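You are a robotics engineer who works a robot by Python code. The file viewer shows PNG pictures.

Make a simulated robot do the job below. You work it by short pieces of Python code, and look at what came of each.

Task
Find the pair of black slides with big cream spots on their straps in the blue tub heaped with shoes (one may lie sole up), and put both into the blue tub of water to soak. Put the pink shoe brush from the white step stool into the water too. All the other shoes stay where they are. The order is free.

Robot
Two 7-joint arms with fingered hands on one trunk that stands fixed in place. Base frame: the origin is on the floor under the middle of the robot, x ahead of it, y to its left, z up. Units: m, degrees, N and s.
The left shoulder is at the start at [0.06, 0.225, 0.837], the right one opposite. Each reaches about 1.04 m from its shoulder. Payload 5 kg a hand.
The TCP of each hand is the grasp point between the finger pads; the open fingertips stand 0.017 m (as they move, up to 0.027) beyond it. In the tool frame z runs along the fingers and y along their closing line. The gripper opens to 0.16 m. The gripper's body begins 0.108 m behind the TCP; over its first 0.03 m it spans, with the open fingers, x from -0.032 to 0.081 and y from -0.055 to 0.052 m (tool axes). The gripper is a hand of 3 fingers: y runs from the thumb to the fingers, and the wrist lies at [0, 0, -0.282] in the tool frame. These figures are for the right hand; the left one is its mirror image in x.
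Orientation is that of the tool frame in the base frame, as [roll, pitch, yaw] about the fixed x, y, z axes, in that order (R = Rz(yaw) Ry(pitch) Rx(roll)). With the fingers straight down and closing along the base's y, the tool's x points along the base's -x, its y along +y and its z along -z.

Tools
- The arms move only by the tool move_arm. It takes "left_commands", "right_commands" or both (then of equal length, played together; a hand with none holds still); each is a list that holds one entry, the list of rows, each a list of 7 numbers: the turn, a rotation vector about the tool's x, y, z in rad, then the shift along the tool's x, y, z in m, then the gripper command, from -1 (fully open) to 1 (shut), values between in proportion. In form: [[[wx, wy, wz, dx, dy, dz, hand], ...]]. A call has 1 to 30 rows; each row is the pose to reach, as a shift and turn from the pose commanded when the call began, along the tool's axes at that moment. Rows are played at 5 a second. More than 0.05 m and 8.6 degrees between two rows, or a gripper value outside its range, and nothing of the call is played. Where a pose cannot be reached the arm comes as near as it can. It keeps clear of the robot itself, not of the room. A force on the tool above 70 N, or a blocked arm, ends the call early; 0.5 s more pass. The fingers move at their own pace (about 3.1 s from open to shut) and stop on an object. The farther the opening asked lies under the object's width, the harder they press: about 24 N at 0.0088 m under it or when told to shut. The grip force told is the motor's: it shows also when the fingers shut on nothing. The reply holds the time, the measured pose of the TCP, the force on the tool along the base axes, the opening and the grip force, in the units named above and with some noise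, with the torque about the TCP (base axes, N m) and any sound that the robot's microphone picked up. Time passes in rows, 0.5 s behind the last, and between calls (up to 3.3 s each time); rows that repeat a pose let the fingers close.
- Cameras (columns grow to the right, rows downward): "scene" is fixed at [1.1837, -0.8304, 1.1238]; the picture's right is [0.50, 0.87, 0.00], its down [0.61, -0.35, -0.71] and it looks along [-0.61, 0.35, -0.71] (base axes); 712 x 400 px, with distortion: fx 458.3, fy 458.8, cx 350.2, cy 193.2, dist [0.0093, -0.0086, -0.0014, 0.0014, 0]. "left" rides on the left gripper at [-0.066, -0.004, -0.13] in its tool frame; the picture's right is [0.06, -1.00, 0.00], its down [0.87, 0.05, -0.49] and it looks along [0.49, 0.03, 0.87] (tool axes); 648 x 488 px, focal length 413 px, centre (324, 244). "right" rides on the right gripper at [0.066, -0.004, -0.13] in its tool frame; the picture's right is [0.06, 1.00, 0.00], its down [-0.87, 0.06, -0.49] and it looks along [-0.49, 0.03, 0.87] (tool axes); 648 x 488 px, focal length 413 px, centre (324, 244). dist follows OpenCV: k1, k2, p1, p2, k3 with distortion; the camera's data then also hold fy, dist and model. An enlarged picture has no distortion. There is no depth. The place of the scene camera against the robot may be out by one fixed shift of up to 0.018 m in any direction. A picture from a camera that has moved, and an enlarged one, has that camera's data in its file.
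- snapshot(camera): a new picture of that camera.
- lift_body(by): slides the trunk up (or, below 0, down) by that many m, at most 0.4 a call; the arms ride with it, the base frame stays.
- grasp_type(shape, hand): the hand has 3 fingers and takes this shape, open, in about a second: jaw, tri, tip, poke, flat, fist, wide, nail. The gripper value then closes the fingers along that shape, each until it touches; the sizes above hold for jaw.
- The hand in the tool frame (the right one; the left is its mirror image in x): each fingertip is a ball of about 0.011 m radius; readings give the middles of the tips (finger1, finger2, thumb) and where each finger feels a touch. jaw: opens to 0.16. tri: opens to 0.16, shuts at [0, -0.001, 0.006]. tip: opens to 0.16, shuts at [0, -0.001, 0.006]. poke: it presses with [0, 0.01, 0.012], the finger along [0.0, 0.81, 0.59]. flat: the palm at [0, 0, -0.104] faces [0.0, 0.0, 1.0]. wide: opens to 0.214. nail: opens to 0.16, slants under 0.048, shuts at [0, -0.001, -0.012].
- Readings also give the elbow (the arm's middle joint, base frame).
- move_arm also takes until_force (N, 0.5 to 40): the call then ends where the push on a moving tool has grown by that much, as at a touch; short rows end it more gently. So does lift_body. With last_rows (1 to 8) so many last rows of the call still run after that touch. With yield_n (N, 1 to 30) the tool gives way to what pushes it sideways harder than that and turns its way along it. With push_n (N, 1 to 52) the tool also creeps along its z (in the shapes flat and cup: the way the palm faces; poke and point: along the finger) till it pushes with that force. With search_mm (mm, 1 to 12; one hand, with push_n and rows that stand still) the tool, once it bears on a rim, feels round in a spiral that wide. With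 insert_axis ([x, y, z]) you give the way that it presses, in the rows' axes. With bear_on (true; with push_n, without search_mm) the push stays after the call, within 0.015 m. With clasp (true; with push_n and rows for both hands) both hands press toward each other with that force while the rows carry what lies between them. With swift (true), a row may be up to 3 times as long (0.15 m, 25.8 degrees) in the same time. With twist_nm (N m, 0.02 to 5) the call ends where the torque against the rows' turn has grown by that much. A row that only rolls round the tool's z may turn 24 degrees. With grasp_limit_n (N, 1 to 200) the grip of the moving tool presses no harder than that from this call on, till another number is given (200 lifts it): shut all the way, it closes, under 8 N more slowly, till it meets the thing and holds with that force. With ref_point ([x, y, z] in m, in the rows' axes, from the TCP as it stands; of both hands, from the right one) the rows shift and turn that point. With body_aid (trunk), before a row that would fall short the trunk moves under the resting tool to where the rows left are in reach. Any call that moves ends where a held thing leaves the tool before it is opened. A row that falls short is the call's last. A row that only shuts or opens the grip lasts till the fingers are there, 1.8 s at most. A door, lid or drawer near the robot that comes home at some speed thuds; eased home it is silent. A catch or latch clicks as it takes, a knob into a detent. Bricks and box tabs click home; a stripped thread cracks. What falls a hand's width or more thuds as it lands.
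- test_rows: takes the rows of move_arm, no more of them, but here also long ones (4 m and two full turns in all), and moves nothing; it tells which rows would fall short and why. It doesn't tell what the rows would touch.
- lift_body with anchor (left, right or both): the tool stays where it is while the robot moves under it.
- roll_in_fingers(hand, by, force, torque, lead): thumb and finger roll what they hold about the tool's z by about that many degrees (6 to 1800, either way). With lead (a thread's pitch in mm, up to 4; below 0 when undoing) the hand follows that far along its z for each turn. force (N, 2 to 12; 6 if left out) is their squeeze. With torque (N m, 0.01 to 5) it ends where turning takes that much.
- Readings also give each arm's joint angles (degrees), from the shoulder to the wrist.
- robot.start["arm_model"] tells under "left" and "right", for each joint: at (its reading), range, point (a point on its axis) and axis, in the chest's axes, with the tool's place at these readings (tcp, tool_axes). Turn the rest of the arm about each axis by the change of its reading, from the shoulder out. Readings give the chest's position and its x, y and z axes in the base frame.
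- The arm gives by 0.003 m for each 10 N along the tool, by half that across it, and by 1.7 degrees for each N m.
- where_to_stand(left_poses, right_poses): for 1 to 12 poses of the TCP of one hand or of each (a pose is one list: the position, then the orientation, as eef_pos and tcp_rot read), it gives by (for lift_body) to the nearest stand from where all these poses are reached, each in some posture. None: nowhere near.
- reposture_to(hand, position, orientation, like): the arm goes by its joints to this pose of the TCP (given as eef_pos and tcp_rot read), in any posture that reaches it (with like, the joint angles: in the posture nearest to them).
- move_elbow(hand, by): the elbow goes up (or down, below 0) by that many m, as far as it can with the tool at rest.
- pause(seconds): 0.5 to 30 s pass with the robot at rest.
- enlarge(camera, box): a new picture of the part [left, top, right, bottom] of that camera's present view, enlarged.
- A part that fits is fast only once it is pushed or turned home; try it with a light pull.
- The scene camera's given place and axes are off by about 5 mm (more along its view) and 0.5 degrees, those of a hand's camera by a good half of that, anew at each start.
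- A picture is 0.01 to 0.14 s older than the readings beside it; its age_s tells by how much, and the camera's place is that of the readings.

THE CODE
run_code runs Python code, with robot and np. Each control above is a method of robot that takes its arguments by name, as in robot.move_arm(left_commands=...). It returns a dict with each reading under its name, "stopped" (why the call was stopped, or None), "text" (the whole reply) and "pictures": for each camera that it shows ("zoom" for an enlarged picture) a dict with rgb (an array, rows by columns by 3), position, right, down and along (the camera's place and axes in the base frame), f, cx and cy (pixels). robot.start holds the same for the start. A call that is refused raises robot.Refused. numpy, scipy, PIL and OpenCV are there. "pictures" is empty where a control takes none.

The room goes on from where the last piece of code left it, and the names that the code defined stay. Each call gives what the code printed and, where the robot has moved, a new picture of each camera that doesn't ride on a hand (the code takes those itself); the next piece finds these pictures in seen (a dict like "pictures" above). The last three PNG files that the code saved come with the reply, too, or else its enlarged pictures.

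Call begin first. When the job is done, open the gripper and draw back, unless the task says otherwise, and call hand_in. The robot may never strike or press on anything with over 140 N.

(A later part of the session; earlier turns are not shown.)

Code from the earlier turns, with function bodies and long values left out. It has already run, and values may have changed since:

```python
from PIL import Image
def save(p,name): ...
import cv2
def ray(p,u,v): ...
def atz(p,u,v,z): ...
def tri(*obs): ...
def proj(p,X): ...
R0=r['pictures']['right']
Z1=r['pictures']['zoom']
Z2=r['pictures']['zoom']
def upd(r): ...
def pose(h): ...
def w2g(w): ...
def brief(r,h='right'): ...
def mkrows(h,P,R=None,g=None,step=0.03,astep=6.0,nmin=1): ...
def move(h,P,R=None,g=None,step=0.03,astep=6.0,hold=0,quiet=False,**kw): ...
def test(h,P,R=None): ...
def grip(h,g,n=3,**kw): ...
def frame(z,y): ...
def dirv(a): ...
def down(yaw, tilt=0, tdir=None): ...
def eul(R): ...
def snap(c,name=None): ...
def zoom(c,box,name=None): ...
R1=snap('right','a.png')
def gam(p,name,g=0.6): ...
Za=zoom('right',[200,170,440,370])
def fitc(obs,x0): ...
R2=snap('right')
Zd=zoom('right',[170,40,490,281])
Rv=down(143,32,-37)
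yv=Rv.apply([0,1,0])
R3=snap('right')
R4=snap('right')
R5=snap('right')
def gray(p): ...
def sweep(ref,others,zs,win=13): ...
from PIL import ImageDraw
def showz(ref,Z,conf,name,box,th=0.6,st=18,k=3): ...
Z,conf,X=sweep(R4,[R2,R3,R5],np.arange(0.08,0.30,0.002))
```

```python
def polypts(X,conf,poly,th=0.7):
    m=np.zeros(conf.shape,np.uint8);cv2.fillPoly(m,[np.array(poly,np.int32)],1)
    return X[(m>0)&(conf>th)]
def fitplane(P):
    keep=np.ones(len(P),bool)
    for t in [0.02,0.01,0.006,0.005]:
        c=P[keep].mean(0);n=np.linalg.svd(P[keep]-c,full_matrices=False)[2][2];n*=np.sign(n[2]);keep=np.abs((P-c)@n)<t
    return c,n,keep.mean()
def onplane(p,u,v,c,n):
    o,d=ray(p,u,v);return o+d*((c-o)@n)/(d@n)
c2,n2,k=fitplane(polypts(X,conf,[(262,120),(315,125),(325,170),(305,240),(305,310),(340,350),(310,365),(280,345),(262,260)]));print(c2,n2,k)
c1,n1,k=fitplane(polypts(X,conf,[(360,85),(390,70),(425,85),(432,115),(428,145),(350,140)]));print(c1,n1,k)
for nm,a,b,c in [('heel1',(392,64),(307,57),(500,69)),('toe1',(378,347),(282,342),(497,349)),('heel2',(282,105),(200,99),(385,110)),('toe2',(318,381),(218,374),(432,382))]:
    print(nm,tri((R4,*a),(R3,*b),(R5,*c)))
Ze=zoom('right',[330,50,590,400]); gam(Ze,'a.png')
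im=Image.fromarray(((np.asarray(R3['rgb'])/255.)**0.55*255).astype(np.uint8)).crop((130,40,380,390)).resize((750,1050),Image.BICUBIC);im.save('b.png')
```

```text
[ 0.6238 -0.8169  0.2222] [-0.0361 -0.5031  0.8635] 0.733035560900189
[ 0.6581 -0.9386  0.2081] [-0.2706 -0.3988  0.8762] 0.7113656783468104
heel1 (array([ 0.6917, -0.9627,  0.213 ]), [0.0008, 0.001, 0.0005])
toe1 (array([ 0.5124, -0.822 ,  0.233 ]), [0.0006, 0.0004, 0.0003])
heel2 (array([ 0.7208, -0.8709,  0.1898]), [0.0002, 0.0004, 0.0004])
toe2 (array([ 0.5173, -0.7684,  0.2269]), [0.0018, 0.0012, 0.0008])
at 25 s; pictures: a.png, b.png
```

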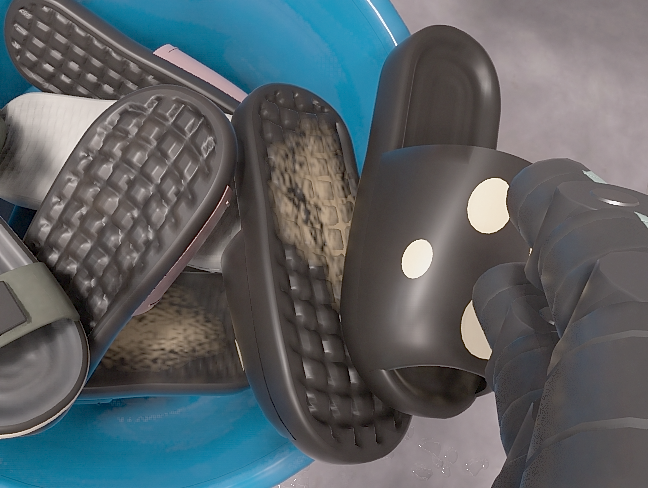

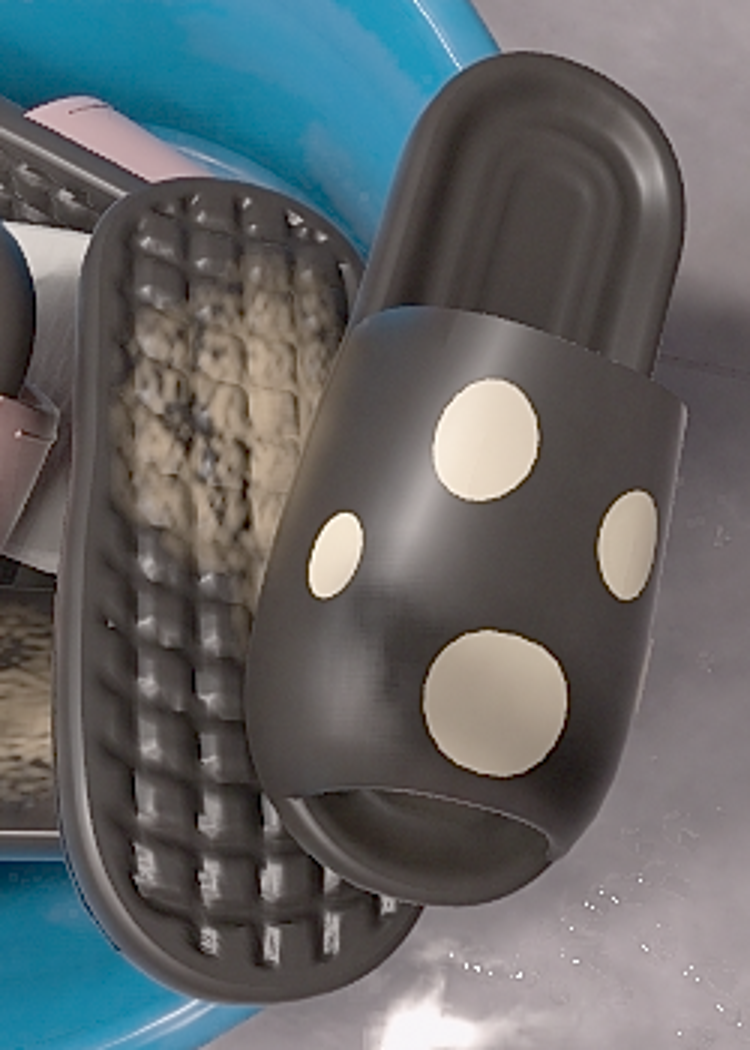

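```python
test('right',[0.40,-0.66,0.48],down(170))
r=move('right',[0.40,-0.66,0.48],down(170))
test('right',[0.12,-0.555,0.42],down(205))
```

```text
every row is in reach
right fingertips at the last pose, as now bent (base frame): [[0.398, -0.752, 0.472], [0.368, -0.747, 0.472], [0.414, -0.57, 0.473]]
t 27.3 stopped None | pos [0.3981, -0.6598, 0.479] rot [-179.8, -0.5, -9.7] F [0.7, 0.4, 0.4] T [0.06, 0.03, -0.02] w 0.16 gf 0.0 q [-2.6, 36.4, -75.7, 96.1, 14.3, 66.9, 3.3] elb [0.306, -0.3622, 0.9282] chest [-0.0007, 0.0001, 0.6371]
    ["right joints allow a turn about the tool's z of: [250.0, -210.0]"]
every row is in reach
right fingertips at the last pose, as now bent (base frame): [[0.171, -0.631, 0.414], [0.144, -0.644, 0.414], [0.081, -0.472, 0.416]]
at 27 s; pictures: scene
```

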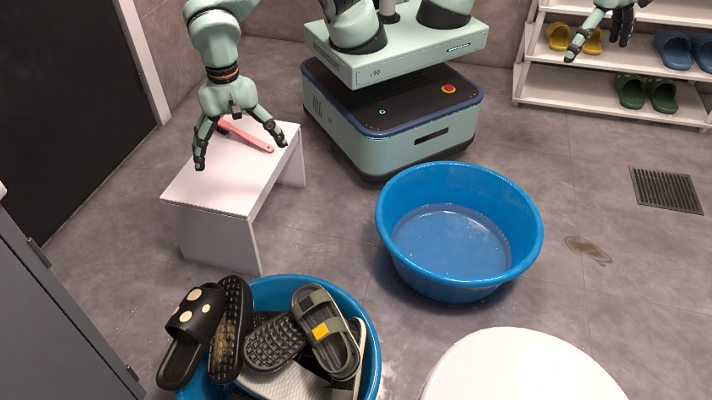

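```python
r=move('right',[0.17,-0.60,0.42],down(205),hold=3)
B1=snap('right','a.png')
r=move('right',[0.12,-0.53,0.42],down(205),hold=3)
B2=snap('right','b.png')
```

```text
t 29.8 stopped None | pos [0.1705, -0.603, 0.4196] rot [-180.0, 0.1, 24.8] F [0.0, -0.2, 0.1] T [0.02, -0.03, 0.02] w 0.16 gf 0.1 q [2.0, 11.7, -76.1, 128.9, 4.9, 34.0, -30.1] elb [0.1481, -0.3967, 0.991] chest [0.0011, 0.0008, 0.6376]
    ["right joints allow a turn about the tool's z of: [320.0, -160.0]"]
t 31.5 stopped None | pos [0.1186, -0.5272, 0.423] rot [-180.0, 0.1, 24.8] F [-0.3, -0.2, -1.1] T [0.0, -0.02, -0.03] w 0.16 gf 0.1 q [-34.9, 12.2, -118.4, 143.2, 13.2, 27.6, -41.2] elb [0.1338, -0.3513, 1.0116] chest [-0.0005, -0.0002, 0.6356]
    ["right joints allow a turn about the tool's z of: [340.0, -150.0]"]
at 32 s; pictures: scene, a.png, b.png
```

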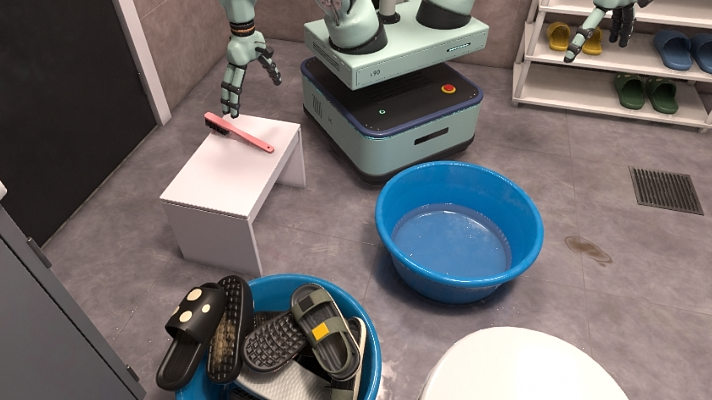

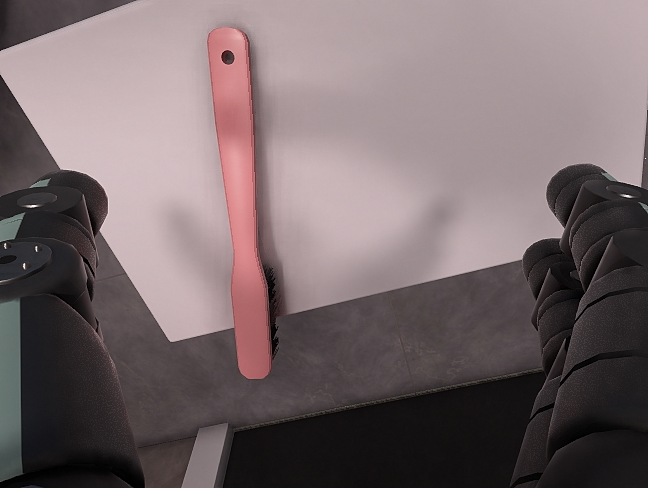

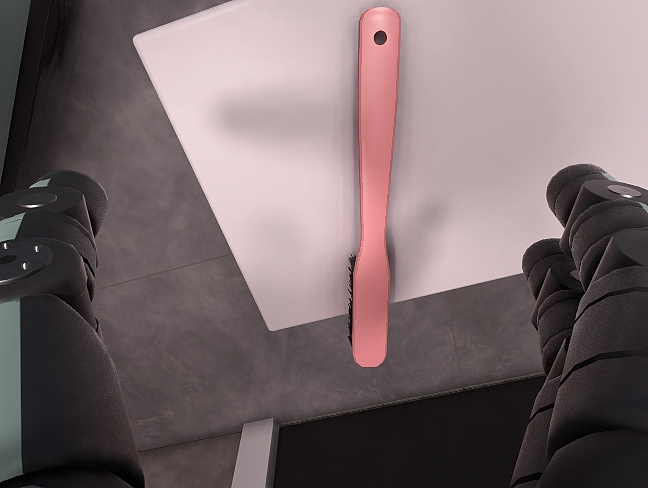

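```python
for nm,a,b in [('hole',(227.5,57),(380,37.5)),('hend',(226,28),(381,7)),('head',(255,379),(369,367)),('neck',(244,245),(373,231)),('shoulder',(248,280),(372,265)),('corner',(170,342),(270,331)),('corner2',(-2,52),(133,37))]:
    print(nm,tri((B1,*a),(B2,*b)))
print(tri((B1,227.5,57),(R0,488,250),(B2,380,37.5)), tri((B1,227.5,57),(Z2,480,277),(B2,380,37.5)))
for v,ul,ur,z in [(40,359,400,0.278),(150,361,391,0.29),(225,361,385,0.30),(270,355,389,0.302),(340,353,386,0.308)]:
    a=atz(B2,ul,v,z);b=atz(B2,ur,v,z);print(v,(a+b)/2,np.linalg.norm(a-b))
```

```text
hole (array([ 0.1806, -0.5314,  0.2773]), [0.0002, 0.0002])
hend (array([ 0.1943, -0.524 ,  0.2732]), [0.0001, 0.0001])
head (array([-0.0233, -0.6446,  0.3141]), [0.0003, 0.0003])
neck (array([ 0.0746, -0.59  ,  0.2941]), [0.0005, 0.0005])
shoulder (array([ 0.0508, -0.6037,  0.2968]), [0.0002, 0.0002])
corner (array([-0.0677, -0.5724,  0.2663]), [0.0003, 0.0003])
corner2 (array([ 0.1032, -0.3898,  0.2436]), [0.001, 0.001])
(array([ 0.1813, -0.5314,  0.2838]), [0.001, 0.0006, 0.0012]) (array([ 0.1817, -0.5295,  0.2864]), [0.0031, 0.0039, 0.0016])
40 [ 0.1791 -0.5318  0.278 ] 0.02446709845720194
150 [ 0.1238 -0.5624  0.29  ] 0.019403399787655876
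225 [ 0.0804 -0.5858  0.3   ] 0.016424991879575346
270 [ 0.0499 -0.6036  0.302 ] 0.024558007057054004
340 [-0.0036 -0.6337  0.308 ] 0.025829868782603127
at 32 s; pictures: none, as the robot has not moved
```

```python
Rb=down(209,8,209)
Pb=np.array([0.036,-0.6115,0.300])
zb=Rb.apply([0,0,1])
r=move('right',Pb-0.06*zb,Rb,g=w2g(0.06),hold=8)
print(r['right_fingertips'])
B3=snap('right','a.png')
Zs=zoom('scene',[170,60,310,170],'b.png')
```

```text
t 35.0 stopped None | pos [0.0447, -0.6069, 0.356] rot [179.9, 8.2, 29.2] F [0.8, 0.2, 0.6] T [0.02, -0.02, 0.01] w 0.061 gf 0.0 q [36.1, 16.5, -56.9, 135.0, 25.0, 15.1, -57.4] elb [0.1495, -0.4561, 0.958] chest [-0.0005, -0.0003, 0.6353]
    ["right joints allow a turn about the tool's z of: [300.0, -180.0]"]
[[0.0158, 0.0395, 0.0067], [-0.0157, 0.0403, 0.0067], [0.0004, -0.0428, 0.0051]]
at 35 s; pictures: scene, a.png, b.png
```

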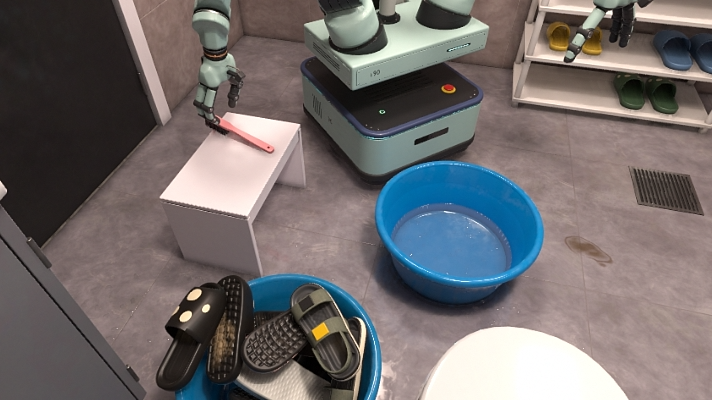

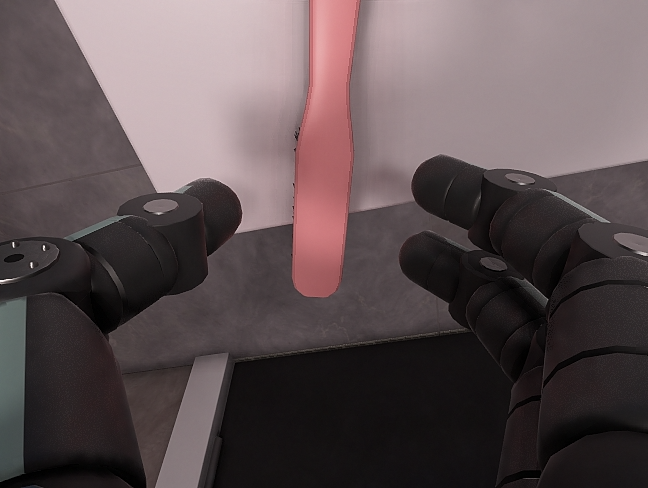

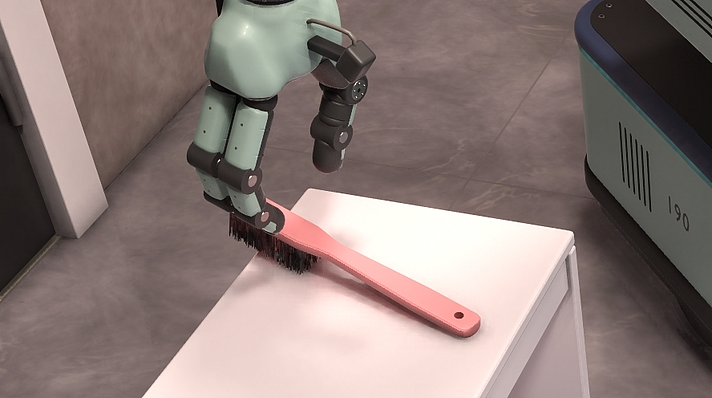

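```python
print(tri((B1,255,379),(B2,369,367),(B3,316,297)))
print(tri((B1,247,272),(B2,372,258),(B3,325,135)))
print(tri((B2,369,367),(B3,316,297)), tri((B1,255,379),(B3,316,297)))
for uv in [(296,180),(352,180),(293,260),(344,260),(309,70),(352,70)]: print(uv,atz(B3,*uv,0.305))
print(proj(B3,Pb))
```

```text
(array([-0.0227, -0.6445,  0.3145]), [0.0002, 0.0005, 0.0004])
(array([ 0.0513, -0.6029,  0.2898]), [0.0018, 0.0014, 0.0022])
(array([-0.026 , -0.6467,  0.3107]), [0.0003, 0.0003]) (array([-0.021 , -0.6438,  0.3159]), [0.0001, 0.0001])
(296, 180) [ 0.029  -0.6014  0.305 ]
(352, 180) [ 0.0431 -0.6232  0.305 ]
(293, 260) [-0.0136 -0.6245  0.305 ]
(344, 260) [ 0.0012 -0.6473  0.305 ]
(309, 70) [ 0.0738 -0.5812  0.305 ]
(352, 70) [ 0.0829 -0.5953  0.305 ]
[322.481  174.0399]
at 35 s; pictures: none, as the robot has not moved
```

```python
r=move('right',Pb+[0,-0.0007,0.002],Rb,step=0.01,hold=2,until_force=5)
snap('right','a.png')
r=grip('right',1.0,n=6,grasp_limit_n=16)
print(r['text'])
snap('right','b.png');Zs=zoom('scene',[170,60,310,170],'c.png')
```

```text
t 38.0 stopped None | pos [0.035, -0.6129, 0.3027] rot [-179.8, 7.7, 29.1] F [0.8, 0.6, -0.9] T [0.0, 0.01, 0.02] w 0.061 gf 0.0 q [60.1, 21.5, -32.9, 133.0, 36.7, 7.5, -66.0] elb [0.1294, -0.5035, 0.9194] chest [-0.0005, -0.0003, 0.6353]
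    ["right joints allow a turn about the tool's z of: [290.0, -210.0]"]
t 41.0 stopped None | pos [0.0349, -0.6129, 0.3025] rot [-179.8, 7.8, 29.1] F [-0.1, 0.7, 0.2] T [0.0, -0.01, 0.01] w 0.0274 gf 15.9 q [60.1, 21.5, -32.8, 133.0, 36.8, 7.5, -66.0] elb [0.1277, -0.5027, 0.9187] chest [-0.0005, -0.0003, 0.6353]
    ["right joints allow a turn about the tool's z of: [290.0, -210.0]", 'right_touch: [[0.0147, 0.0148, 0.0056], [-0.0154, 0.0147, 0.006], [0.0002, -0.015, 0.0068]]']
time_s: 41.0
left_eef_pos: [0.5493, 0.25, 0.5526]
left_tcp_rot: [-180.0, 0.0, 180.0]
left_force: [-0.2, -0.2, 0.3]
left_mean force: [-0.01, -0.09, 0.21]
left_ft_torque: [0.02, 0.01, 0.03]
left_gripper_width: 0.16
left_gripper_force: 0.0
left_shape: jaw
left_fingertips: [[-0.0149, 0.0908, 0.0062], [0.0156, 0.0911, 0.0062], [0.0005, -0.0921, 0.0045]]
left_joint angles: [-36.2, 25.5, -40.6, 103.6, -22.5, 65.8, 73.2]
left_elbow: [0.2365, 0.2511, 0.996]
right_eef_pos: [0.0349, -0.6129, 0.3025]
right_tcp_rot: [-179.8, 7.8, 29.1]
right_force: [-0.1, 0.7, 0.2]
right_mean force: [-0.05, -0.18, 0.01]
right_ft_torque: [0.0, -0.01, 0.01]
right_gripper_width: 0.0274
right_gripper_force: 15.9
right_shape: jaw
right_fingertips: [[0.0148, 0.0229, 0.0066], [-0.0152, 0.0231, 0.006], [0.0001, -0.0242, 0.0046]]
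right_touch: [[0.0147, 0.0148, 0.0056], [-0.0154, 0.0147, 0.006], [0.0002, -0.015, 0.0068]]
right_joint angles: [60.1, 21.5, -32.8, 133.0, 36.8, 7.5, -66.0]
right_elbow: [0.1277, -0.5027, 0.9187]
right joints allow a turn about the tool's z of: [290.0, -210.0]
trunk travel left (down, up): [-0.025, 0.565]
chest position: [-0.0005, -0.0003, 0.6353]
chest axes: [[1.0, 0.0, 0.0], [0.0, 1.0, 0.0001], [0.0, -0.0001, 1.0]]
at 41 s; pictures: scene, a.png, b.png, c.png
```

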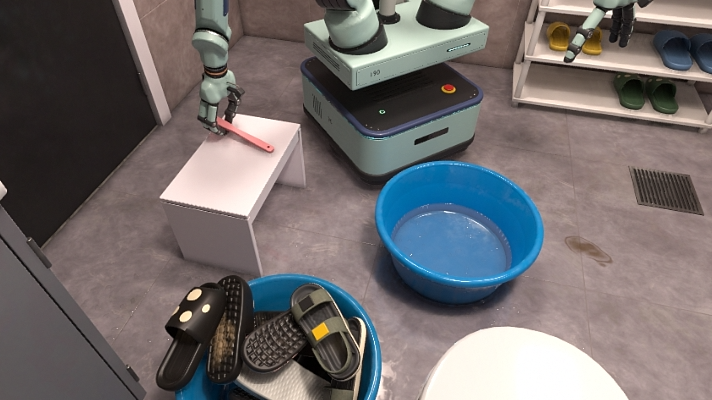

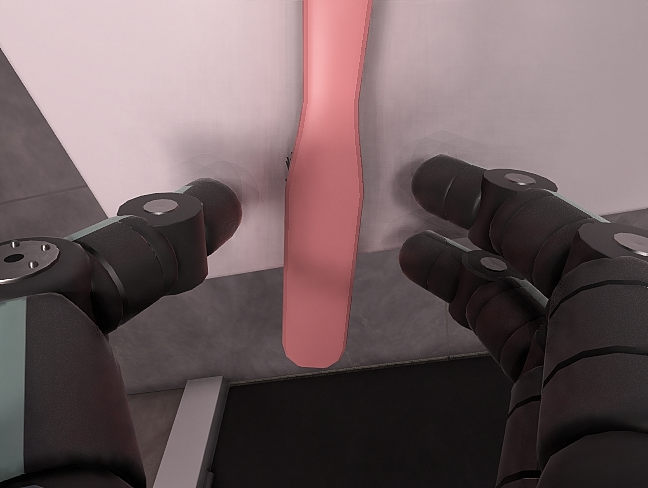

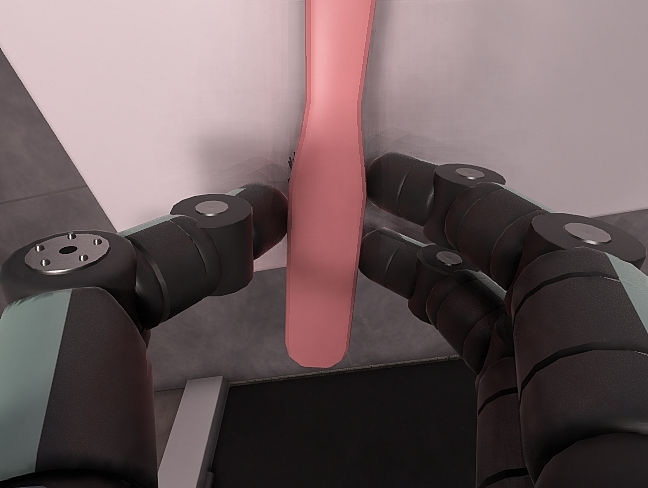

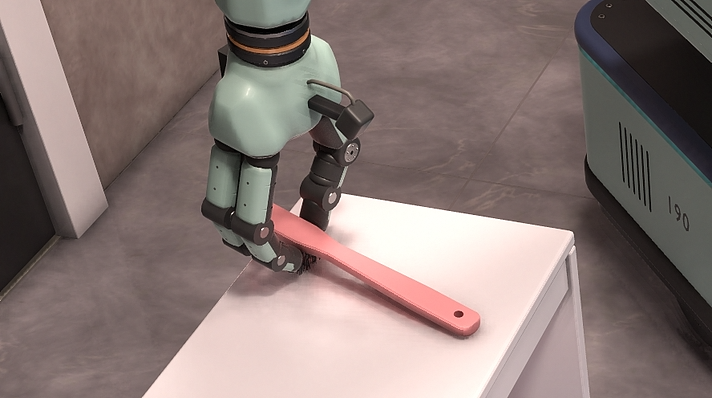

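```python
p,_=pose('right')
r=move('right',p+[0.005,0,0.04],Rb,step=0.008)
r=move('right',[0.10,-0.62,0.42],Rb,step=0.02,hold=4); print(r.get('right_mean force'),r.get('right_touch'))
snap('right','a.png')
test('right',[0.40,-0.42,0.42],down(195))
```

```text
t 42.7 stopped None | pos [0.0399, -0.6141, 0.344] rot [-180.0, 8.1, 29.1] F [0.5, -0.6, -1.0] T [-0.04, -0.02, -0.02] w 0.0274 gf 16.0 q [42.1, 18.2, -51.6, 134.0, 30.3, 14.1, -62.3] elb [0.15, -0.4652, 0.9463] chest [-0.0005, -0.0002, 0.636]
    ["right joints allow a turn about the tool's z of: [300.0, -190.0]", 'right_touch: [[0.0143, 0.0149, 0.0065], [-0.0158, 0.0154, 0.0053], [0.0001, -0.015, 0.0064]]']
t 44.5 stopped None | pos [0.0997, -0.6213, 0.4187] rot [-180.0, 8.2, 29.0] F [0.1, -0.3, 0.2] T [0.04, 0.01, 0.0] w 0.0274 gf 15.4 q [0.3, 17.8, -87.2, 130.7, 11.3, 29.9, -44.5] elb [0.1832, -0.3939, 0.9801] chest [-0.0005, -0.0003, 0.636]
    ["right joints allow a turn about the tool's z of: [330.0, -160.0]", 'right_touch: [[0.0145, 0.0142, 0.0058], [-0.0155, 0.0149, 0.0069], [0.0004, -0.0154, 0.0063]]']
[0.17, 0.01, -0.14] [[0.0145, 0.0142, 0.0058], [-0.0155, 0.0149, 0.0069], [0.0004, -0.0154, 0.0063]]
every row is in reach
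right fingertips at the last pose, as now bent (base frame): [[0.422, -0.437, 0.416], [0.393, -0.445, 0.416], [0.395, -0.395, 0.418]]
at 45 s; pictures: scene, a.png
```

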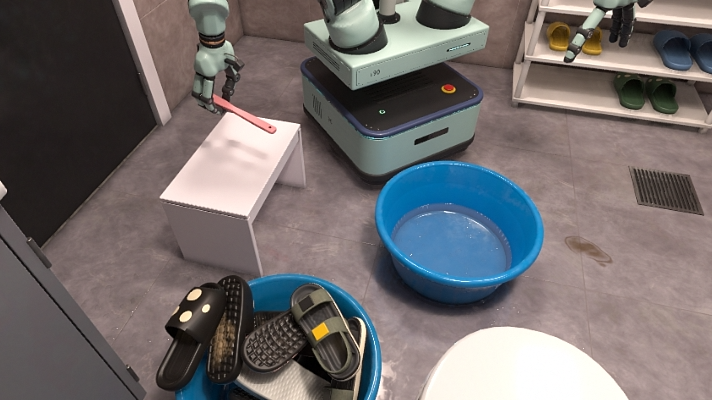

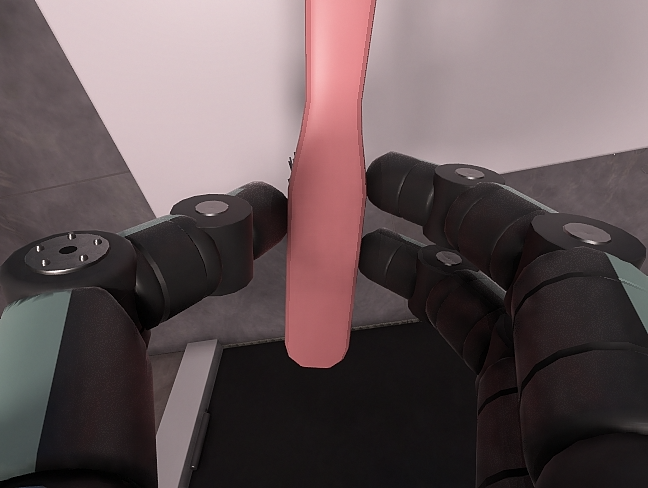

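```python
r=move('right',[0.40,-0.48,0.42],down(195,4,195))
Rw=down(185,3,185)
r=move('right',[0.543,-0.162,0.30],Rw,hold=2)
snap('right','a.png')
test('right',[0.543,-0.162,0.05],Rw)
```

```text
t 47.6 stopped None | pos [0.4026, -0.4794, 0.4227] rot [-179.8, 3.7, 15.1] F [-0.1, -0.4, -0.7] T [0.03, 0.0, 0.05] w 0.0274 gf 15.4 q [-29.0, 44.6, -82.7, 120.5, 26.4, 52.0, -10.9] elb [0.3298, -0.2215, 0.9359] chest [-0.0004, -0.0003, 0.6351]
    ["right joints allow a turn about the tool's z of: [270.0, -220.0]", 'right_touch: [[0.0153, 0.0145, 0.0063], [-0.015, 0.0151, 0.0064], [0.0003, -0.0154, 0.0056]]']
t 50.6 stopped None | pos [0.539, -0.1608, 0.2987] rot [179.8, 3.3, 4.8] F [0.1, -0.1, 0.1] T [-0.01, 0.01, -0.02] w 0.0266 gf 15.7 q [-49.6, 75.6, -65.1, 109.1, 49.0, 56.9, 27.0] elb [0.3429, 0.0074, 0.8123] chest [-0.0004, -0.0001, 0.6354]
    ["right joints allow a turn about the tool's z of: [170.0, -290.0]", 'right_touch: [[0.0153, 0.0142, 0.0059], [-0.0159, 0.0139, 0.0054], [-0.0003, -0.0162, 0.0074]]']
every row is in reach
right fingertips at the last pose, as now bent (base frame): [[0.564, -0.183, 0.043], [0.534, -0.186, 0.045], [0.545, -0.138, 0.045]]
at 51 s; pictures: scene, a.png
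```

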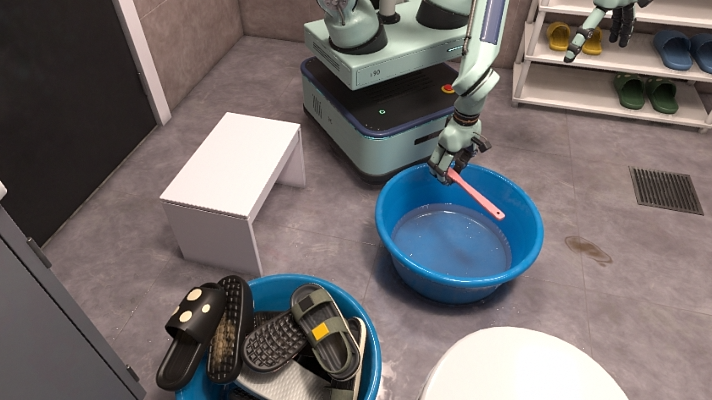

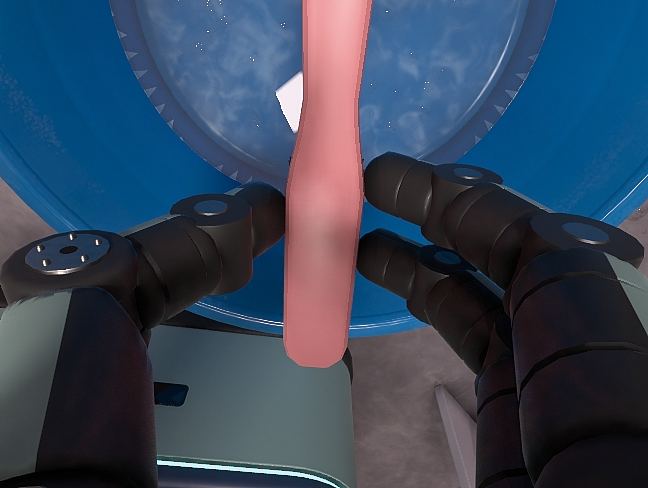

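```python
r=move('right',[0.543,-0.162,0.11],Rw,step=0.02,hold=1)
Rw2=down(185,6,185)
r=move('right',[0.543,-0.162,0.047],Rw2,step=0.006,hold=2,until_force=3)
snap('right','a.png'); zoom('scene',[360,140,560,310],'b.png');
```

```text
t 53.1 stopped None | pos [0.5466, -0.1623, 0.1113] rot [-179.9, 2.7, 4.9] F [-0.1, 1.2, -0.4] T [0.02, 0.02, 0.0] w 0.0266 gf 16.3 q [-36.4, 92.7, -53.6, 96.7, 68.3, 44.9, 22.8] elb [0.4002, -0.0102, 0.6727] chest [0.0003, -0.0007, 0.6389]
    ["right joints allow a turn about the tool's z of: [160.0, -300.0]", 'right_touch: [[0.0155, 0.014, 0.0059], [-0.0151, 0.0141, 0.0062], [-0.0001, -0.0162, 0.0071]]']
t 56.4 stopped None | pos [0.5429, -0.1618, 0.0449] rot [-180.0, 5.8, 5.2] F [-0.2, 0.2, 1.3] T [0.03, -0.04, -0.01] w 0.0262 gf 15.5 q [-32.3, 100.2, -53.0, 87.2, 65.2, 46.6, 28.1] elb [0.4098, -0.0193, 0.6117] chest [-0.0006, -0.0, 0.6342]
    ["right joints allow a turn about the tool's z of: [150.0, -300.0]", 'right_touch: [[0.0152, 0.0151, 0.0057], [-0.0157, 0.0151, 0.0063], [0.0002, -0.0157, 0.0059]]']
at 56 s; pictures: scene, a.png, b.png
```

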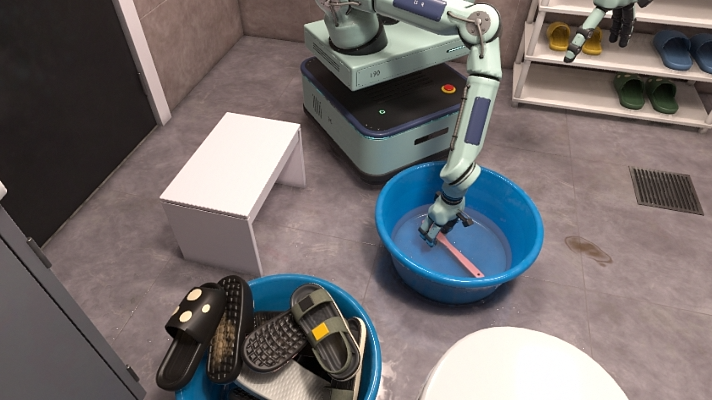

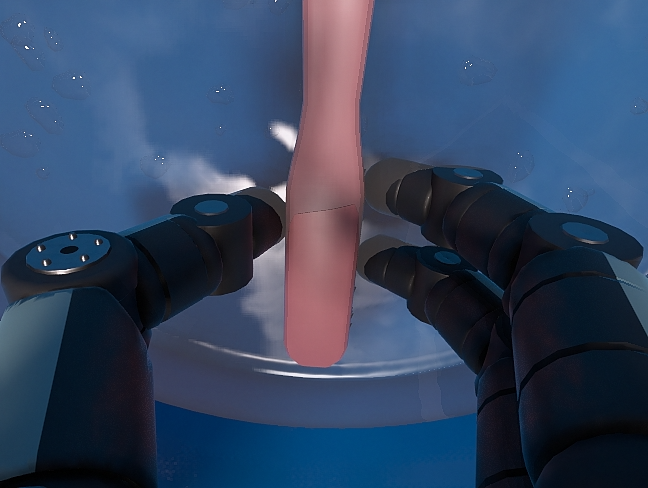

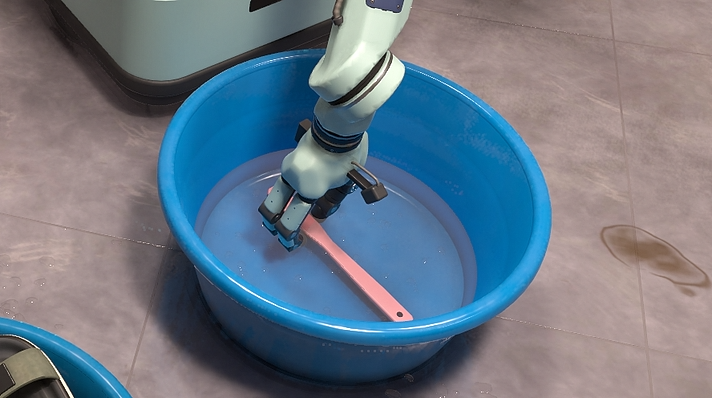

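```python
r=grip('right',w2g(0.06),n=5)
r=move('right',[0.543,-0.162,0.12],Rw2,step=0.012)
r=move('right',[0.58,-0.18,0.33],down(185),step=0.025,hold=2)
snap('right','a.png'); zoom('scene',[360,140,560,310],'b.png');
```

```text
t 58.1 stopped None | pos [0.5429, -0.1617, 0.0448] rot [-180.0, 5.8, 5.2] F [-0.9, 0.6, -0.2] T [-0.02, 0.01, 0.01] w 0.0612 gf 0.2 q [-32.3, 100.3, -53.0, 87.1, 65.2, 46.6, 28.1] elb [0.4061, -0.02, 0.6075] chest [-0.0005, -0.0, 0.6342]
    ["right joints allow a turn about the tool's z of: [150.0, -300.0]"]
t 60.1 stopped None | pos [0.5435, -0.1629, 0.1216] rot [-180.0, 5.8, 5.2] F [-0.3, -0.4, -0.4] T [0.04, 0.02, 0.01] w 0.0612 gf 0.1 q [-36.9, 92.8, -55.4, 95.0, 61.5, 49.8, 26.3] elb [0.4004, -0.0078, 0.6711] chest [0.0002, 0.0011, 0.6368]
    ["right joints allow a turn about the tool's z of: [160.0, -300.0]"]
t 62.4 stopped None | pos [0.5818, -0.1773, 0.3301] rot [179.9, 0.5, 4.6] F [0.3, 0.5, -0.6] T [-0.04, -0.02, -0.03] w 0.0612 gf 0.1 q [-47.7, 73.7, -68.3, 104.1, 45.4, 60.1, 27.4] elb [0.3501, -0.0136, 0.8192] chest [0.0002, -0.0001, 0.6371]
    ["right joints allow a turn about the tool's z of: [180.0, -290.0]"]
at 62 s; pictures: scene, a.png, b.png
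```

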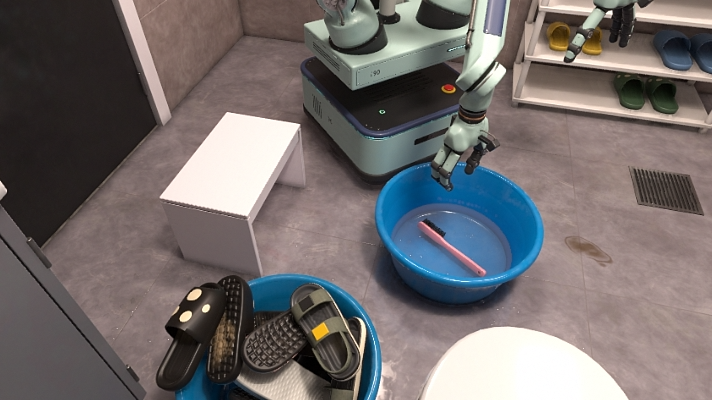

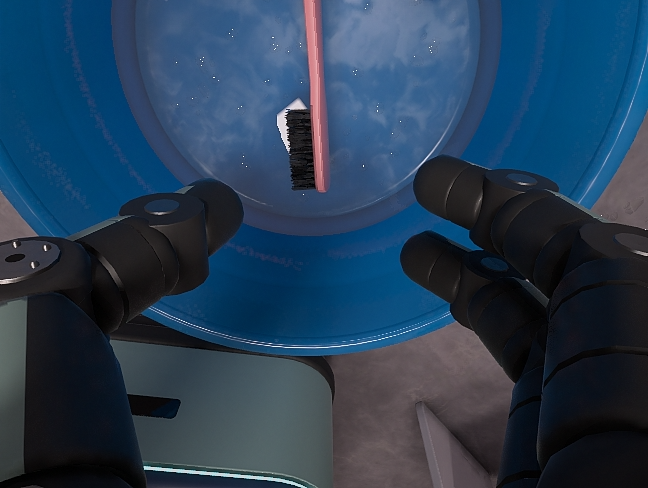

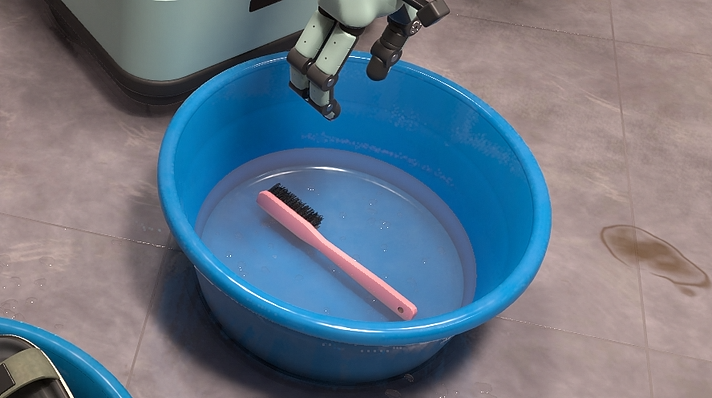

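```python
heel1=np.array([0.6917,-0.9627,0.213]);toe1=np.array([0.5124,-0.822,0.233])
a1=(heel1-toe1)/np.linalg.norm(heel1-toe1)
def sframe(a,roll):
    b=np.cross(a,[0,0,1.]);b/=np.linalg.norm(b);n=np.cross(b,a)
    c,s=np.cos(np.radians(roll)),np.sin(np.radians(roll))
    return b*c-n*s,n*c+b*s
b1,n1=sframe(a1,29);print(a1,b1,n1)
M1=np.array([a1,b1,n1])
print('slide2 sole centre',M1@(c2-toe1),'n2',M1@n2)
for nm,P in [('big',[0.5497,-0.8591,0.2631]),('low',[0.5996,-0.8906,0.2702]),('small',[0.5972,-0.8478,0.2666]),('left',[0.563,-0.9056,0.254])]: print(nm,M1@(np.array(P)-toe1))
def sil(p,u,v,O,M,hs=(-0.02,0,0.02,0.04)):
    o,d=ray(p,u,v);o=M@(o-O);d=M@d
    return [tuple(np.round((o+d*(h-o[2])/d[2])[:2],3)) for h in hs]
for nm,p,pts in [('R3',R3,[(212,265),(216,235),(228,195),(250,145),(262,100),(343,265),(352,220),(359,175),(352,140),(358,110)]),('R4',R4,[(308,275),(312,235),(324,190),(338,140),(347,105),(438,275),(448,225),(455,178),(436,140),(439,115)]),('R5',R5,[(428,280),(432,230),(440,180),(450,130),(542,120)]),('Za',Za,[(80,260),(80,340),(285,225),(272,310)]),('Z1',Z1,[(375,110),(350,175),(315,250),(270,335),(245,100),(200,175),(195,260),(168,330)])]:
    for u,v in pts: print(nm,(u,v),[[float(x) for x in t] for t in sil(p,u,v,toe1,M1)])
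```

```text
[ 0.7837 -0.615  -0.0874] [-0.5733 -0.6619 -0.483 ] [-0.2391 -0.4286  0.8713]
slide2 sole centre [ 0.0851 -0.0621 -0.0383] n2 [ 0.2056 -0.0633  0.9766]
big [ 0.0494 -0.0114  0.0332]
low [ 0.1073 -0.0225  0.041 ]
small [ 0.0794 -0.0478  0.0201]
left [0.0892 0.0162 0.042 ]
R3 (212, 265) [[0.053, -0.053], [0.052, -0.058], [0.051, -0.064], [0.049, -0.07]]
R3 (216, 235) [[0.076, -0.052], [0.073, -0.058], [0.07, -0.064], [0.068, -0.07]]
R3 (228, 195) [[0.108, -0.047], [0.103, -0.053], [0.098, -0.059], [0.093, -0.065]]
R3 (250, 145) [[0.151, -0.033], [0.144, -0.04], [0.136, -0.047], [0.128, -0.054]]
R3 (262, 100) [[0.191, -0.027], [0.181, -0.035], [0.171, -0.042], [0.161, -0.049]]
R3 (343, 265) [[0.066, 0.064], [0.064, 0.05], [0.062, 0.037], [0.06, 0.024]]
R3 (352, 220) [[0.107, 0.07], [0.103, 0.056], [0.098, 0.042], [0.093, 0.029]]
R3 (359, 175) [[0.151, 0.074], [0.143, 0.06], [0.136, 0.046], [0.128, 0.032]]
R3 (352, 140) [[0.182, 0.064], [0.172, 0.05], [0.163, 0.037], [0.153, 0.024]]
R3 (358, 110) [[0.213, 0.068], [0.201, 0.054], [0.189, 0.041], [0.178, 0.027]]
R4 (308, 275) [[0.05, -0.054], [0.048, -0.065], [0.047, -0.076], [0.046, -0.087]]
R4 (312, 235) [[0.08, -0.053], [0.076, -0.064], [0.073, -0.075], [0.069, -0.086]]
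R4 (324, 190) [[0.116, -0.045], [0.11, -0.057], [0.104, -0.069], [0.097, -0.08]]
R4 (338, 140) [[0.159, -0.036], [0.15, -0.048], [0.14, -0.061], [0.131, -0.073]]
R4 (347, 105) [[0.191, -0.029], [0.179, -0.042], [0.167, -0.055], [0.156, -0.068]]
R4 (438, 275) [[0.062, 0.081], [0.059, 0.06], [0.057, 0.039], [0.055, 0.018]]
R4 (448, 225) [[0.11, 0.092], [0.104, 0.07], [0.098, 0.048], [0.092, 0.026]]
R4 (455, 178) [[0.157, 0.1], [0.148, 0.077], [0.138, 0.055], [0.129, 0.032]]
R4 (436, 140) [[0.188, 0.073], [0.177, 0.052], [0.165, 0.032], [0.153, 0.011]]
R4 (439, 115) [[0.214, 0.076], [0.2, 0.055], [0.187, 0.034], [0.173, 0.014]]
R5 (428, 280) [[0.048, -0.054], [0.046, -0.074], [0.044, -0.094], [0.043, -0.114]]
R5 (432, 230) [[0.086, -0.052], [0.081, -0.072], [0.076, -0.092], [0.071, -0.113]]
R5 (440, 180) [[0.127, -0.045], [0.119, -0.066], [0.11, -0.087], [0.101, -0.108]]
R5 (450, 130) [[0.172, -0.035], [0.159, -0.057], [0.146, -0.079], [0.133, -0.101]]
R5 (542, 120) [[0.218, 0.093], [0.201, 0.06], [0.184, 0.027], [0.167, -0.006]]
Za (80, 260) [[0.133, 0.081], [0.11, 0.061], [0.088, 0.04], [0.066, 0.02]]
Za (80, 340) [[0.2, 0.091], [0.174, 0.07], [0.147, 0.049], [0.121, 0.028]]
Za (285, 225) [[0.054, -0.056], [0.036, -0.068], [0.018, -0.08], [0.001, -0.092]]
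Za (272, 310) [[0.111, -0.049], [0.09, -0.061], [0.069, -0.074], [0.048, -0.086]]
Z1 (375, 110) [[0.035, -0.058], [0.048, -0.081], [0.061, -0.105], [0.074, -0.128]]
Z1 (350, 175) [[0.087, -0.055], [0.098, -0.079], [0.11, -0.102], [0.121, -0.126]]
Z1 (315, 250) [[0.142, -0.046], [0.151, -0.07], [0.161, -0.094], [0.171, -0.118]]
Z1 (270, 335) [[0.2, -0.031], [0.208, -0.056], [0.216, -0.08], [0.224, -0.104]]
Z1 (245, 100) [[0.007, 0.098], [0.021, 0.07], [0.035, 0.041], [0.049, 0.013]]
Z1 (200, 175) [[0.07, 0.115], [0.082, 0.086], [0.094, 0.057], [0.106, 0.029]]
Z1 (195, 260) [[0.141, 0.079], [0.151, 0.052], [0.16, 0.024], [0.17, -0.004]]
Z1 (168, 330) [[0.192, 0.078], [0.2, 0.05], [0.209, 0.022], [0.217, -0.006]]
at 62 s; pictures: none, as the robot has not moved
```

```python
rim,e=fitc([(R1,[(410,124),(300,165),(520,165),(400,393),(300,368)]),(R5,[(270,428),(400,387),(130,398),(20,170),(478,75),(420,5),(90,17)]),(R4,[(170,426),(290,388),(370,60),(330,10)]),(R3,[(296,55),(258,5),(135,412),(210,381)]),(R2,[(190,381),(305,344),(365,58),(325,8),(5,52)])],[0.72,-0.75,0.19,0.22]);print(rim,e)
def rimclear(P):
    d=np.linalg.norm(P[:2]-rim[:2]); return np.hypot(d-(rim[3]-0.009),P[2]-rim[2])-0.009-0.011,d
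th=np.radians(6.5)
a1n=a1*np.cos(th)+b1*np.sin(th); b1n=b1*np.cos(th)-a1*np.sin(th)
def gpose(a,b,n,t,dr=0):
    c,s=np.cos(np.radians(dr)),np.sin(np.radians(dr)); b_,n_=b*c-n*s,n*c+b*s
    return frame(-n_*np.cos(np.radians(t))+a*np.sin(np.radians(t)),b_)
for t,dr,h in [(40,0,0.0),(40,0,0.005),(40,-6,0.003),(35,-6,0.003),(45,-6,0.003)]:
    Rg=gpose(a1n,b1n,n1,t,dr); C=toe1+0.09*a1-0.002*b1+h*n1; Pg=C-0.006*Rg.apply([0,0,1])
    W=Pg+Rg.apply([0,0,-0.282])
    print(t,dr,h,Pg,eul(Rg),'wrist',W,np.linalg.norm(W-[0.06,-0.225,0.637]))
    for w in (0.135,0.096):
        for f in ([0.015,w/2+0.011,0.006],[-0.015,w/2+0.011,0.006],[0,-w/2-0.011,0.006]):
            Q=Pg+Rg.apply(f); print('   ',w,M1@(Q-toe1),'rim',np.round(rimclear(Q),3),'sole2',round((Q-c2)@n2-0.011,3))
    print(robot.where_to_stand(right_poses=[list(map(float,Pg))+eul(Rg)])['text'])
```

```text
[ 0.7276 -0.7487  0.1778  0.2162] 0.005044635687386084
40 0 0.0 [ 0.5802 -0.8753  0.2306] [-148.22, -26.85, -63.86] wrist [ 0.3992 -0.8436  0.4445] 0.7312716448332308
    0.135 [0.0925 0.0773 0.0096] rim [0.041 0.265] sole2 0.028
    0.135 [ 0.0697  0.0747 -0.0096] rim [0.031 0.258] sole2 0.005
    0.135 [ 0.0989 -0.08   -0.    ] rim [0.1   0.123] sole2 0.03
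    0.096 [0.0947 0.0579 0.0096] rim [0.029 0.248] sole2 0.03
    0.096 [ 0.0719  0.0553 -0.0096] rim [0.016 0.241] sole2 0.007
    0.096 [ 0.0967 -0.0606 -0.    ] rim [0.082 0.14 ] sole2 0.029
by: None
40 0 0.005 [ 0.579  -0.8775  0.235 ] [-148.22, -26.85, -63.86] wrist [ 0.398  -0.8457  0.4489] 0.7314002584970886
    0.135 [0.0925 0.0773 0.0146] rim [0.044 0.267] sole2 0.033
    0.135 [ 0.0697  0.0747 -0.0046] rim [0.034 0.26 ] sole2 0.01
    0.135 [ 0.0989 -0.08    0.005 ] rim [0.102 0.125] sole2 0.035
    0.096 [0.0947 0.0579 0.0146] rim [0.033 0.25 ] sole2 0.035
    0.096 [ 0.0719  0.0553 -0.0046] rim [0.02  0.243] sole2 0.012
    0.096 [ 0.0967 -0.0606  0.005 ] rim [0.083 0.142] sole2 0.034
by: None
40 -6 0.003 [ 0.5798 -0.8763  0.2335] [-154.6, -28.69, -60.04] wrist [ 0.4139 -0.8308  0.4569] 0.724362551978584
    0.135 [0.0927 0.0759 0.0208] rim [0.048 0.269] sole2 0.04
    0.135 [0.0696 0.0753 0.0016] rim [0.038 0.264] sole2 0.016
    0.135 [ 0.0988 -0.0796 -0.0052] rim [0.098 0.121] sole2 0.025
    0.096 [0.0949 0.0566 0.0188] rim [0.037 0.251] sole2 0.039
    0.096 [ 0.0718  0.056  -0.0004] rim [0.024 0.245] sole2 0.016
    0.096 [ 0.0966 -0.0603 -0.0032] rim [0.08  0.139] sole2 0.026
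by: None
35 -6 0.003 [ 0.5801 -0.8767  0.2337] [-155.64, -24.16, -57.69] wrist [ 0.4256 -0.8501  0.4681] 0.7435534801528044
    0.135 [0.0935 0.0761 0.0198] rim [0.047 0.269] sole2 0.039
    0.135 [0.0689 0.0751 0.0026] rim [0.039 0.264] sole2 0.017
    0.135 [ 0.0988 -0.0796 -0.0052] rim [0.098 0.121] sole2 0.025
    0.096 [0.0957 0.0568 0.0177] rim [0.036 0.251] sole2 0.038
    0.096 [0.071  0.0558 0.0006] rim [0.025 0.246] sole2 0.017
    0.096 [ 0.0966 -0.0603 -0.0032] rim [0.08  0.139] sole2 0.026
by: None
45 -6 0.003 [ 0.5796 -0.8759  0.2332] [-153.28, -33.19, -62.6] wrist [ 0.4036 -0.8119  0.444 ] 0.7069370860071943
    0.135 [0.0918 0.0757 0.0218] rim [0.049 0.269] sole2 0.04
    0.135 [0.0705 0.0755 0.0007] rim [0.037 0.263] sole2 0.015
    0.135 [ 0.0988 -0.0796 -0.0052] rim [0.098 0.121] sole2 0.025
    0.096 [0.094  0.0564 0.0197] rim [0.038 0.251] sole2 0.04
    0.096 [ 0.0727  0.0562 -0.0014] rim [0.023 0.245] sole2 0.015
    0.096 [ 0.0966 -0.0603 -0.0032] rim [0.08  0.139] sole2 0.026
by: 0.0
at 62 s; pictures: scene
```

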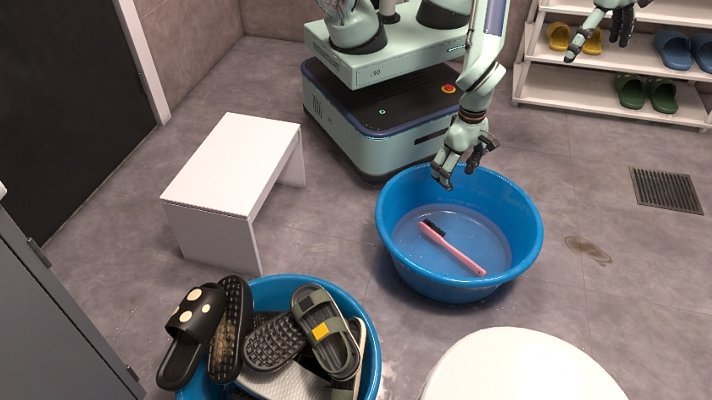

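```python
r=upd(robot.lift_body(by=-0.015))
Rg=gpose(a1n,b1n,n1,44,-4); C=toe1+0.092*a1-0.002*b1+0.002*n1; zg=Rg.apply([0,0,1]); Pg=C-0.006*zg
r=move('right',[0.56,-0.3,0.45],down(175,10,-5),g=w2g(0.14))
r=move('right',[0.53,-0.65,0.45],down(145,30,-35))
test('right',Pg-0.13*zg+[0,0,0.02],Rg)
r=move('right',Pg-0.13*zg+[0,0,0.02],Rg,hold=3)
G1=snap('right');gam(G1,'a.png')
test('right',Pg,Rg)
```

```text
t 65.1 stopped None | pos [0.5612, -0.3019, 0.4472] rot [-179.9, -10.1, -4.9] F [-0.8, 0.0, -0.2] T [0.02, -0.04, 0.01] w 0.1389 gf 0.0 q [-51.1, 57.1, -84.3, 115.9, 43.9, 56.9, 20.9] elb [0.3028, -0.0727, 0.906] chest [0.0005, -0.0003, 0.6209]
    ["right joints allow a turn about the tool's z of: [220.0, -280.0]"]
t 68.1 stopped None | pos [0.5276, -0.6451, 0.4557] rot [-179.8, -29.9, -35.0] F [-0.6, 0.9, 0.4] T [-0.02, 0.0, -0.04] w 0.1389 gf 0.0 q [-16.3, 44.3, -82.4, 110.5, 72.8, 41.2, 3.3] elb [0.3442, -0.2812, 0.9008] chest [0.0005, -0.0003, 0.6212]
    ["right joints allow a turn about the tool's z of: [180.0, -300.0]"]
every row is in reach
right fingertips at the last pose, as now bent (base frame): [[0.455, -0.918, 0.318], [0.443, -0.895, 0.303], [0.558, -0.806, 0.378]]
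t 70.3 stopped None | pos [0.4991, -0.853, 0.347] rot [-151.6, -31.7, -63.2] F [1.2, 0.7, 0.5] T [-0.03, 0.02, -0.02] w 0.1389 gf 0.0 q [33.0, 54.7, -59.6, 79.0, 83.0, 66.2, -0.5] elb [0.3269, -0.4992, 0.7505] chest [0.0004, -0.0004, 0.621]
    ["right joints allow a turn about the tool's z of: [170.0, -170.0]"]
every row is in reach
right fingertips at the last pose, as now bent (base frame): [[0.538, -0.943, 0.203], [0.526, -0.92, 0.188], [0.641, -0.831, 0.263]]
at 70 s; pictures: scene, a.png
```

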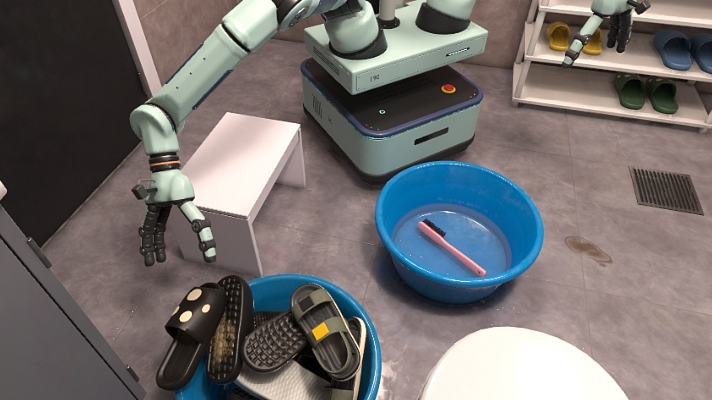

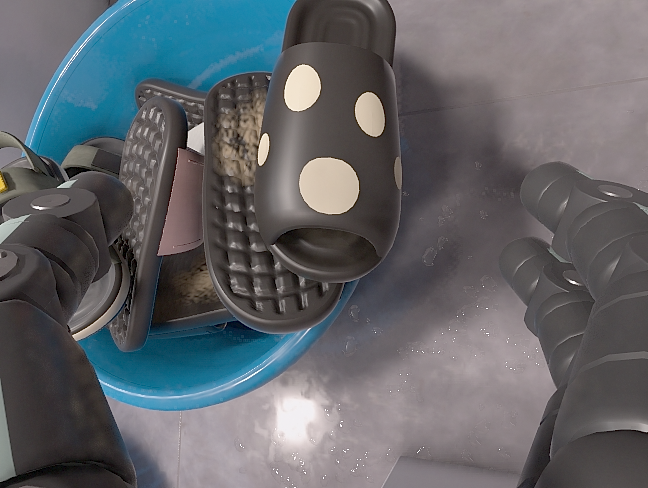

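```python
def overlay(p,pts,name,k=2,g=0.6,box=None):
    im=Image.fromarray(((np.asarray(p['rgb'])/255.)**g*255).astype(np.uint8));im=im.resize((im.width*k,im.height*k),Image.BICUBIC);d=ImageDraw.Draw(im)
    for Q,col,rad in pts:
        u,v=proj(p,Q)*k; rr=max(2,rad*p['f']*k/((np.array(Q)-p['position'])@p['along']))
        d.ellipse([u-rr,v-rr,u+rr,v+rr],outline=col,width=2)
    if box: im=im.crop([k*x for x in box])
    im.save(name)
def tips(P,R,w): return [P+R.apply(f) for f in ([0.015,w/2+0.011,0.006],[-0.015,w/2+0.011,0.006],[0,-w/2-0.012,0.005])]
pts=[(Q,'red',0.011) for Q in tips(Pg,Rg,0.139)]+[(Q,'lime',0.011) for Q in tips(Pg,Rg,0.096)]+[(Pg,'yellow',0.002)]
overlay(G1,pts,'a.png',box=(130,0,530,350)); overlay(R4,pts,'b.png',box=(200,40,560,400))
for u,v in [(255,200),(258,150),(268,100),(401,200),(401,150),(397,100)]: print((u,v),[[float(x) for x in t] for t in sil(G1,u,v,toe1,M1)])
print(tri((G1,329,185),(R4,400,280),(R3,294,274)),tri((G1,302,88),(R4,399,193),(R3,292,186)))
```

```text
(255, 200) [[0.061, -0.056], [0.054, -0.055], [0.047, -0.055], [0.039, -0.054]]
(258, 150) [[0.099, -0.053], [0.089, -0.052], [0.079, -0.052], [0.069, -0.052]]
(268, 100) [[0.14, -0.044], [0.127, -0.044], [0.114, -0.045], [0.101, -0.045]]
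(401, 200) [[0.059, 0.049], [0.052, 0.042], [0.045, 0.035], [0.037, 0.028]]
(401, 150) [[0.099, 0.054], [0.089, 0.046], [0.079, 0.039], [0.068, 0.032]]
(397, 100) [[0.141, 0.055], [0.128, 0.048], [0.115, 0.04], [0.102, 0.033]]
(array([ 0.5498, -0.8592,  0.2639]), [0.0002, 0.0005, 0.0002]) (array([ 0.5993, -0.8899,  0.2741]), [0.0003, 0.0007, 0.0008])
at 70 s; pictures: a.png, b.png
```

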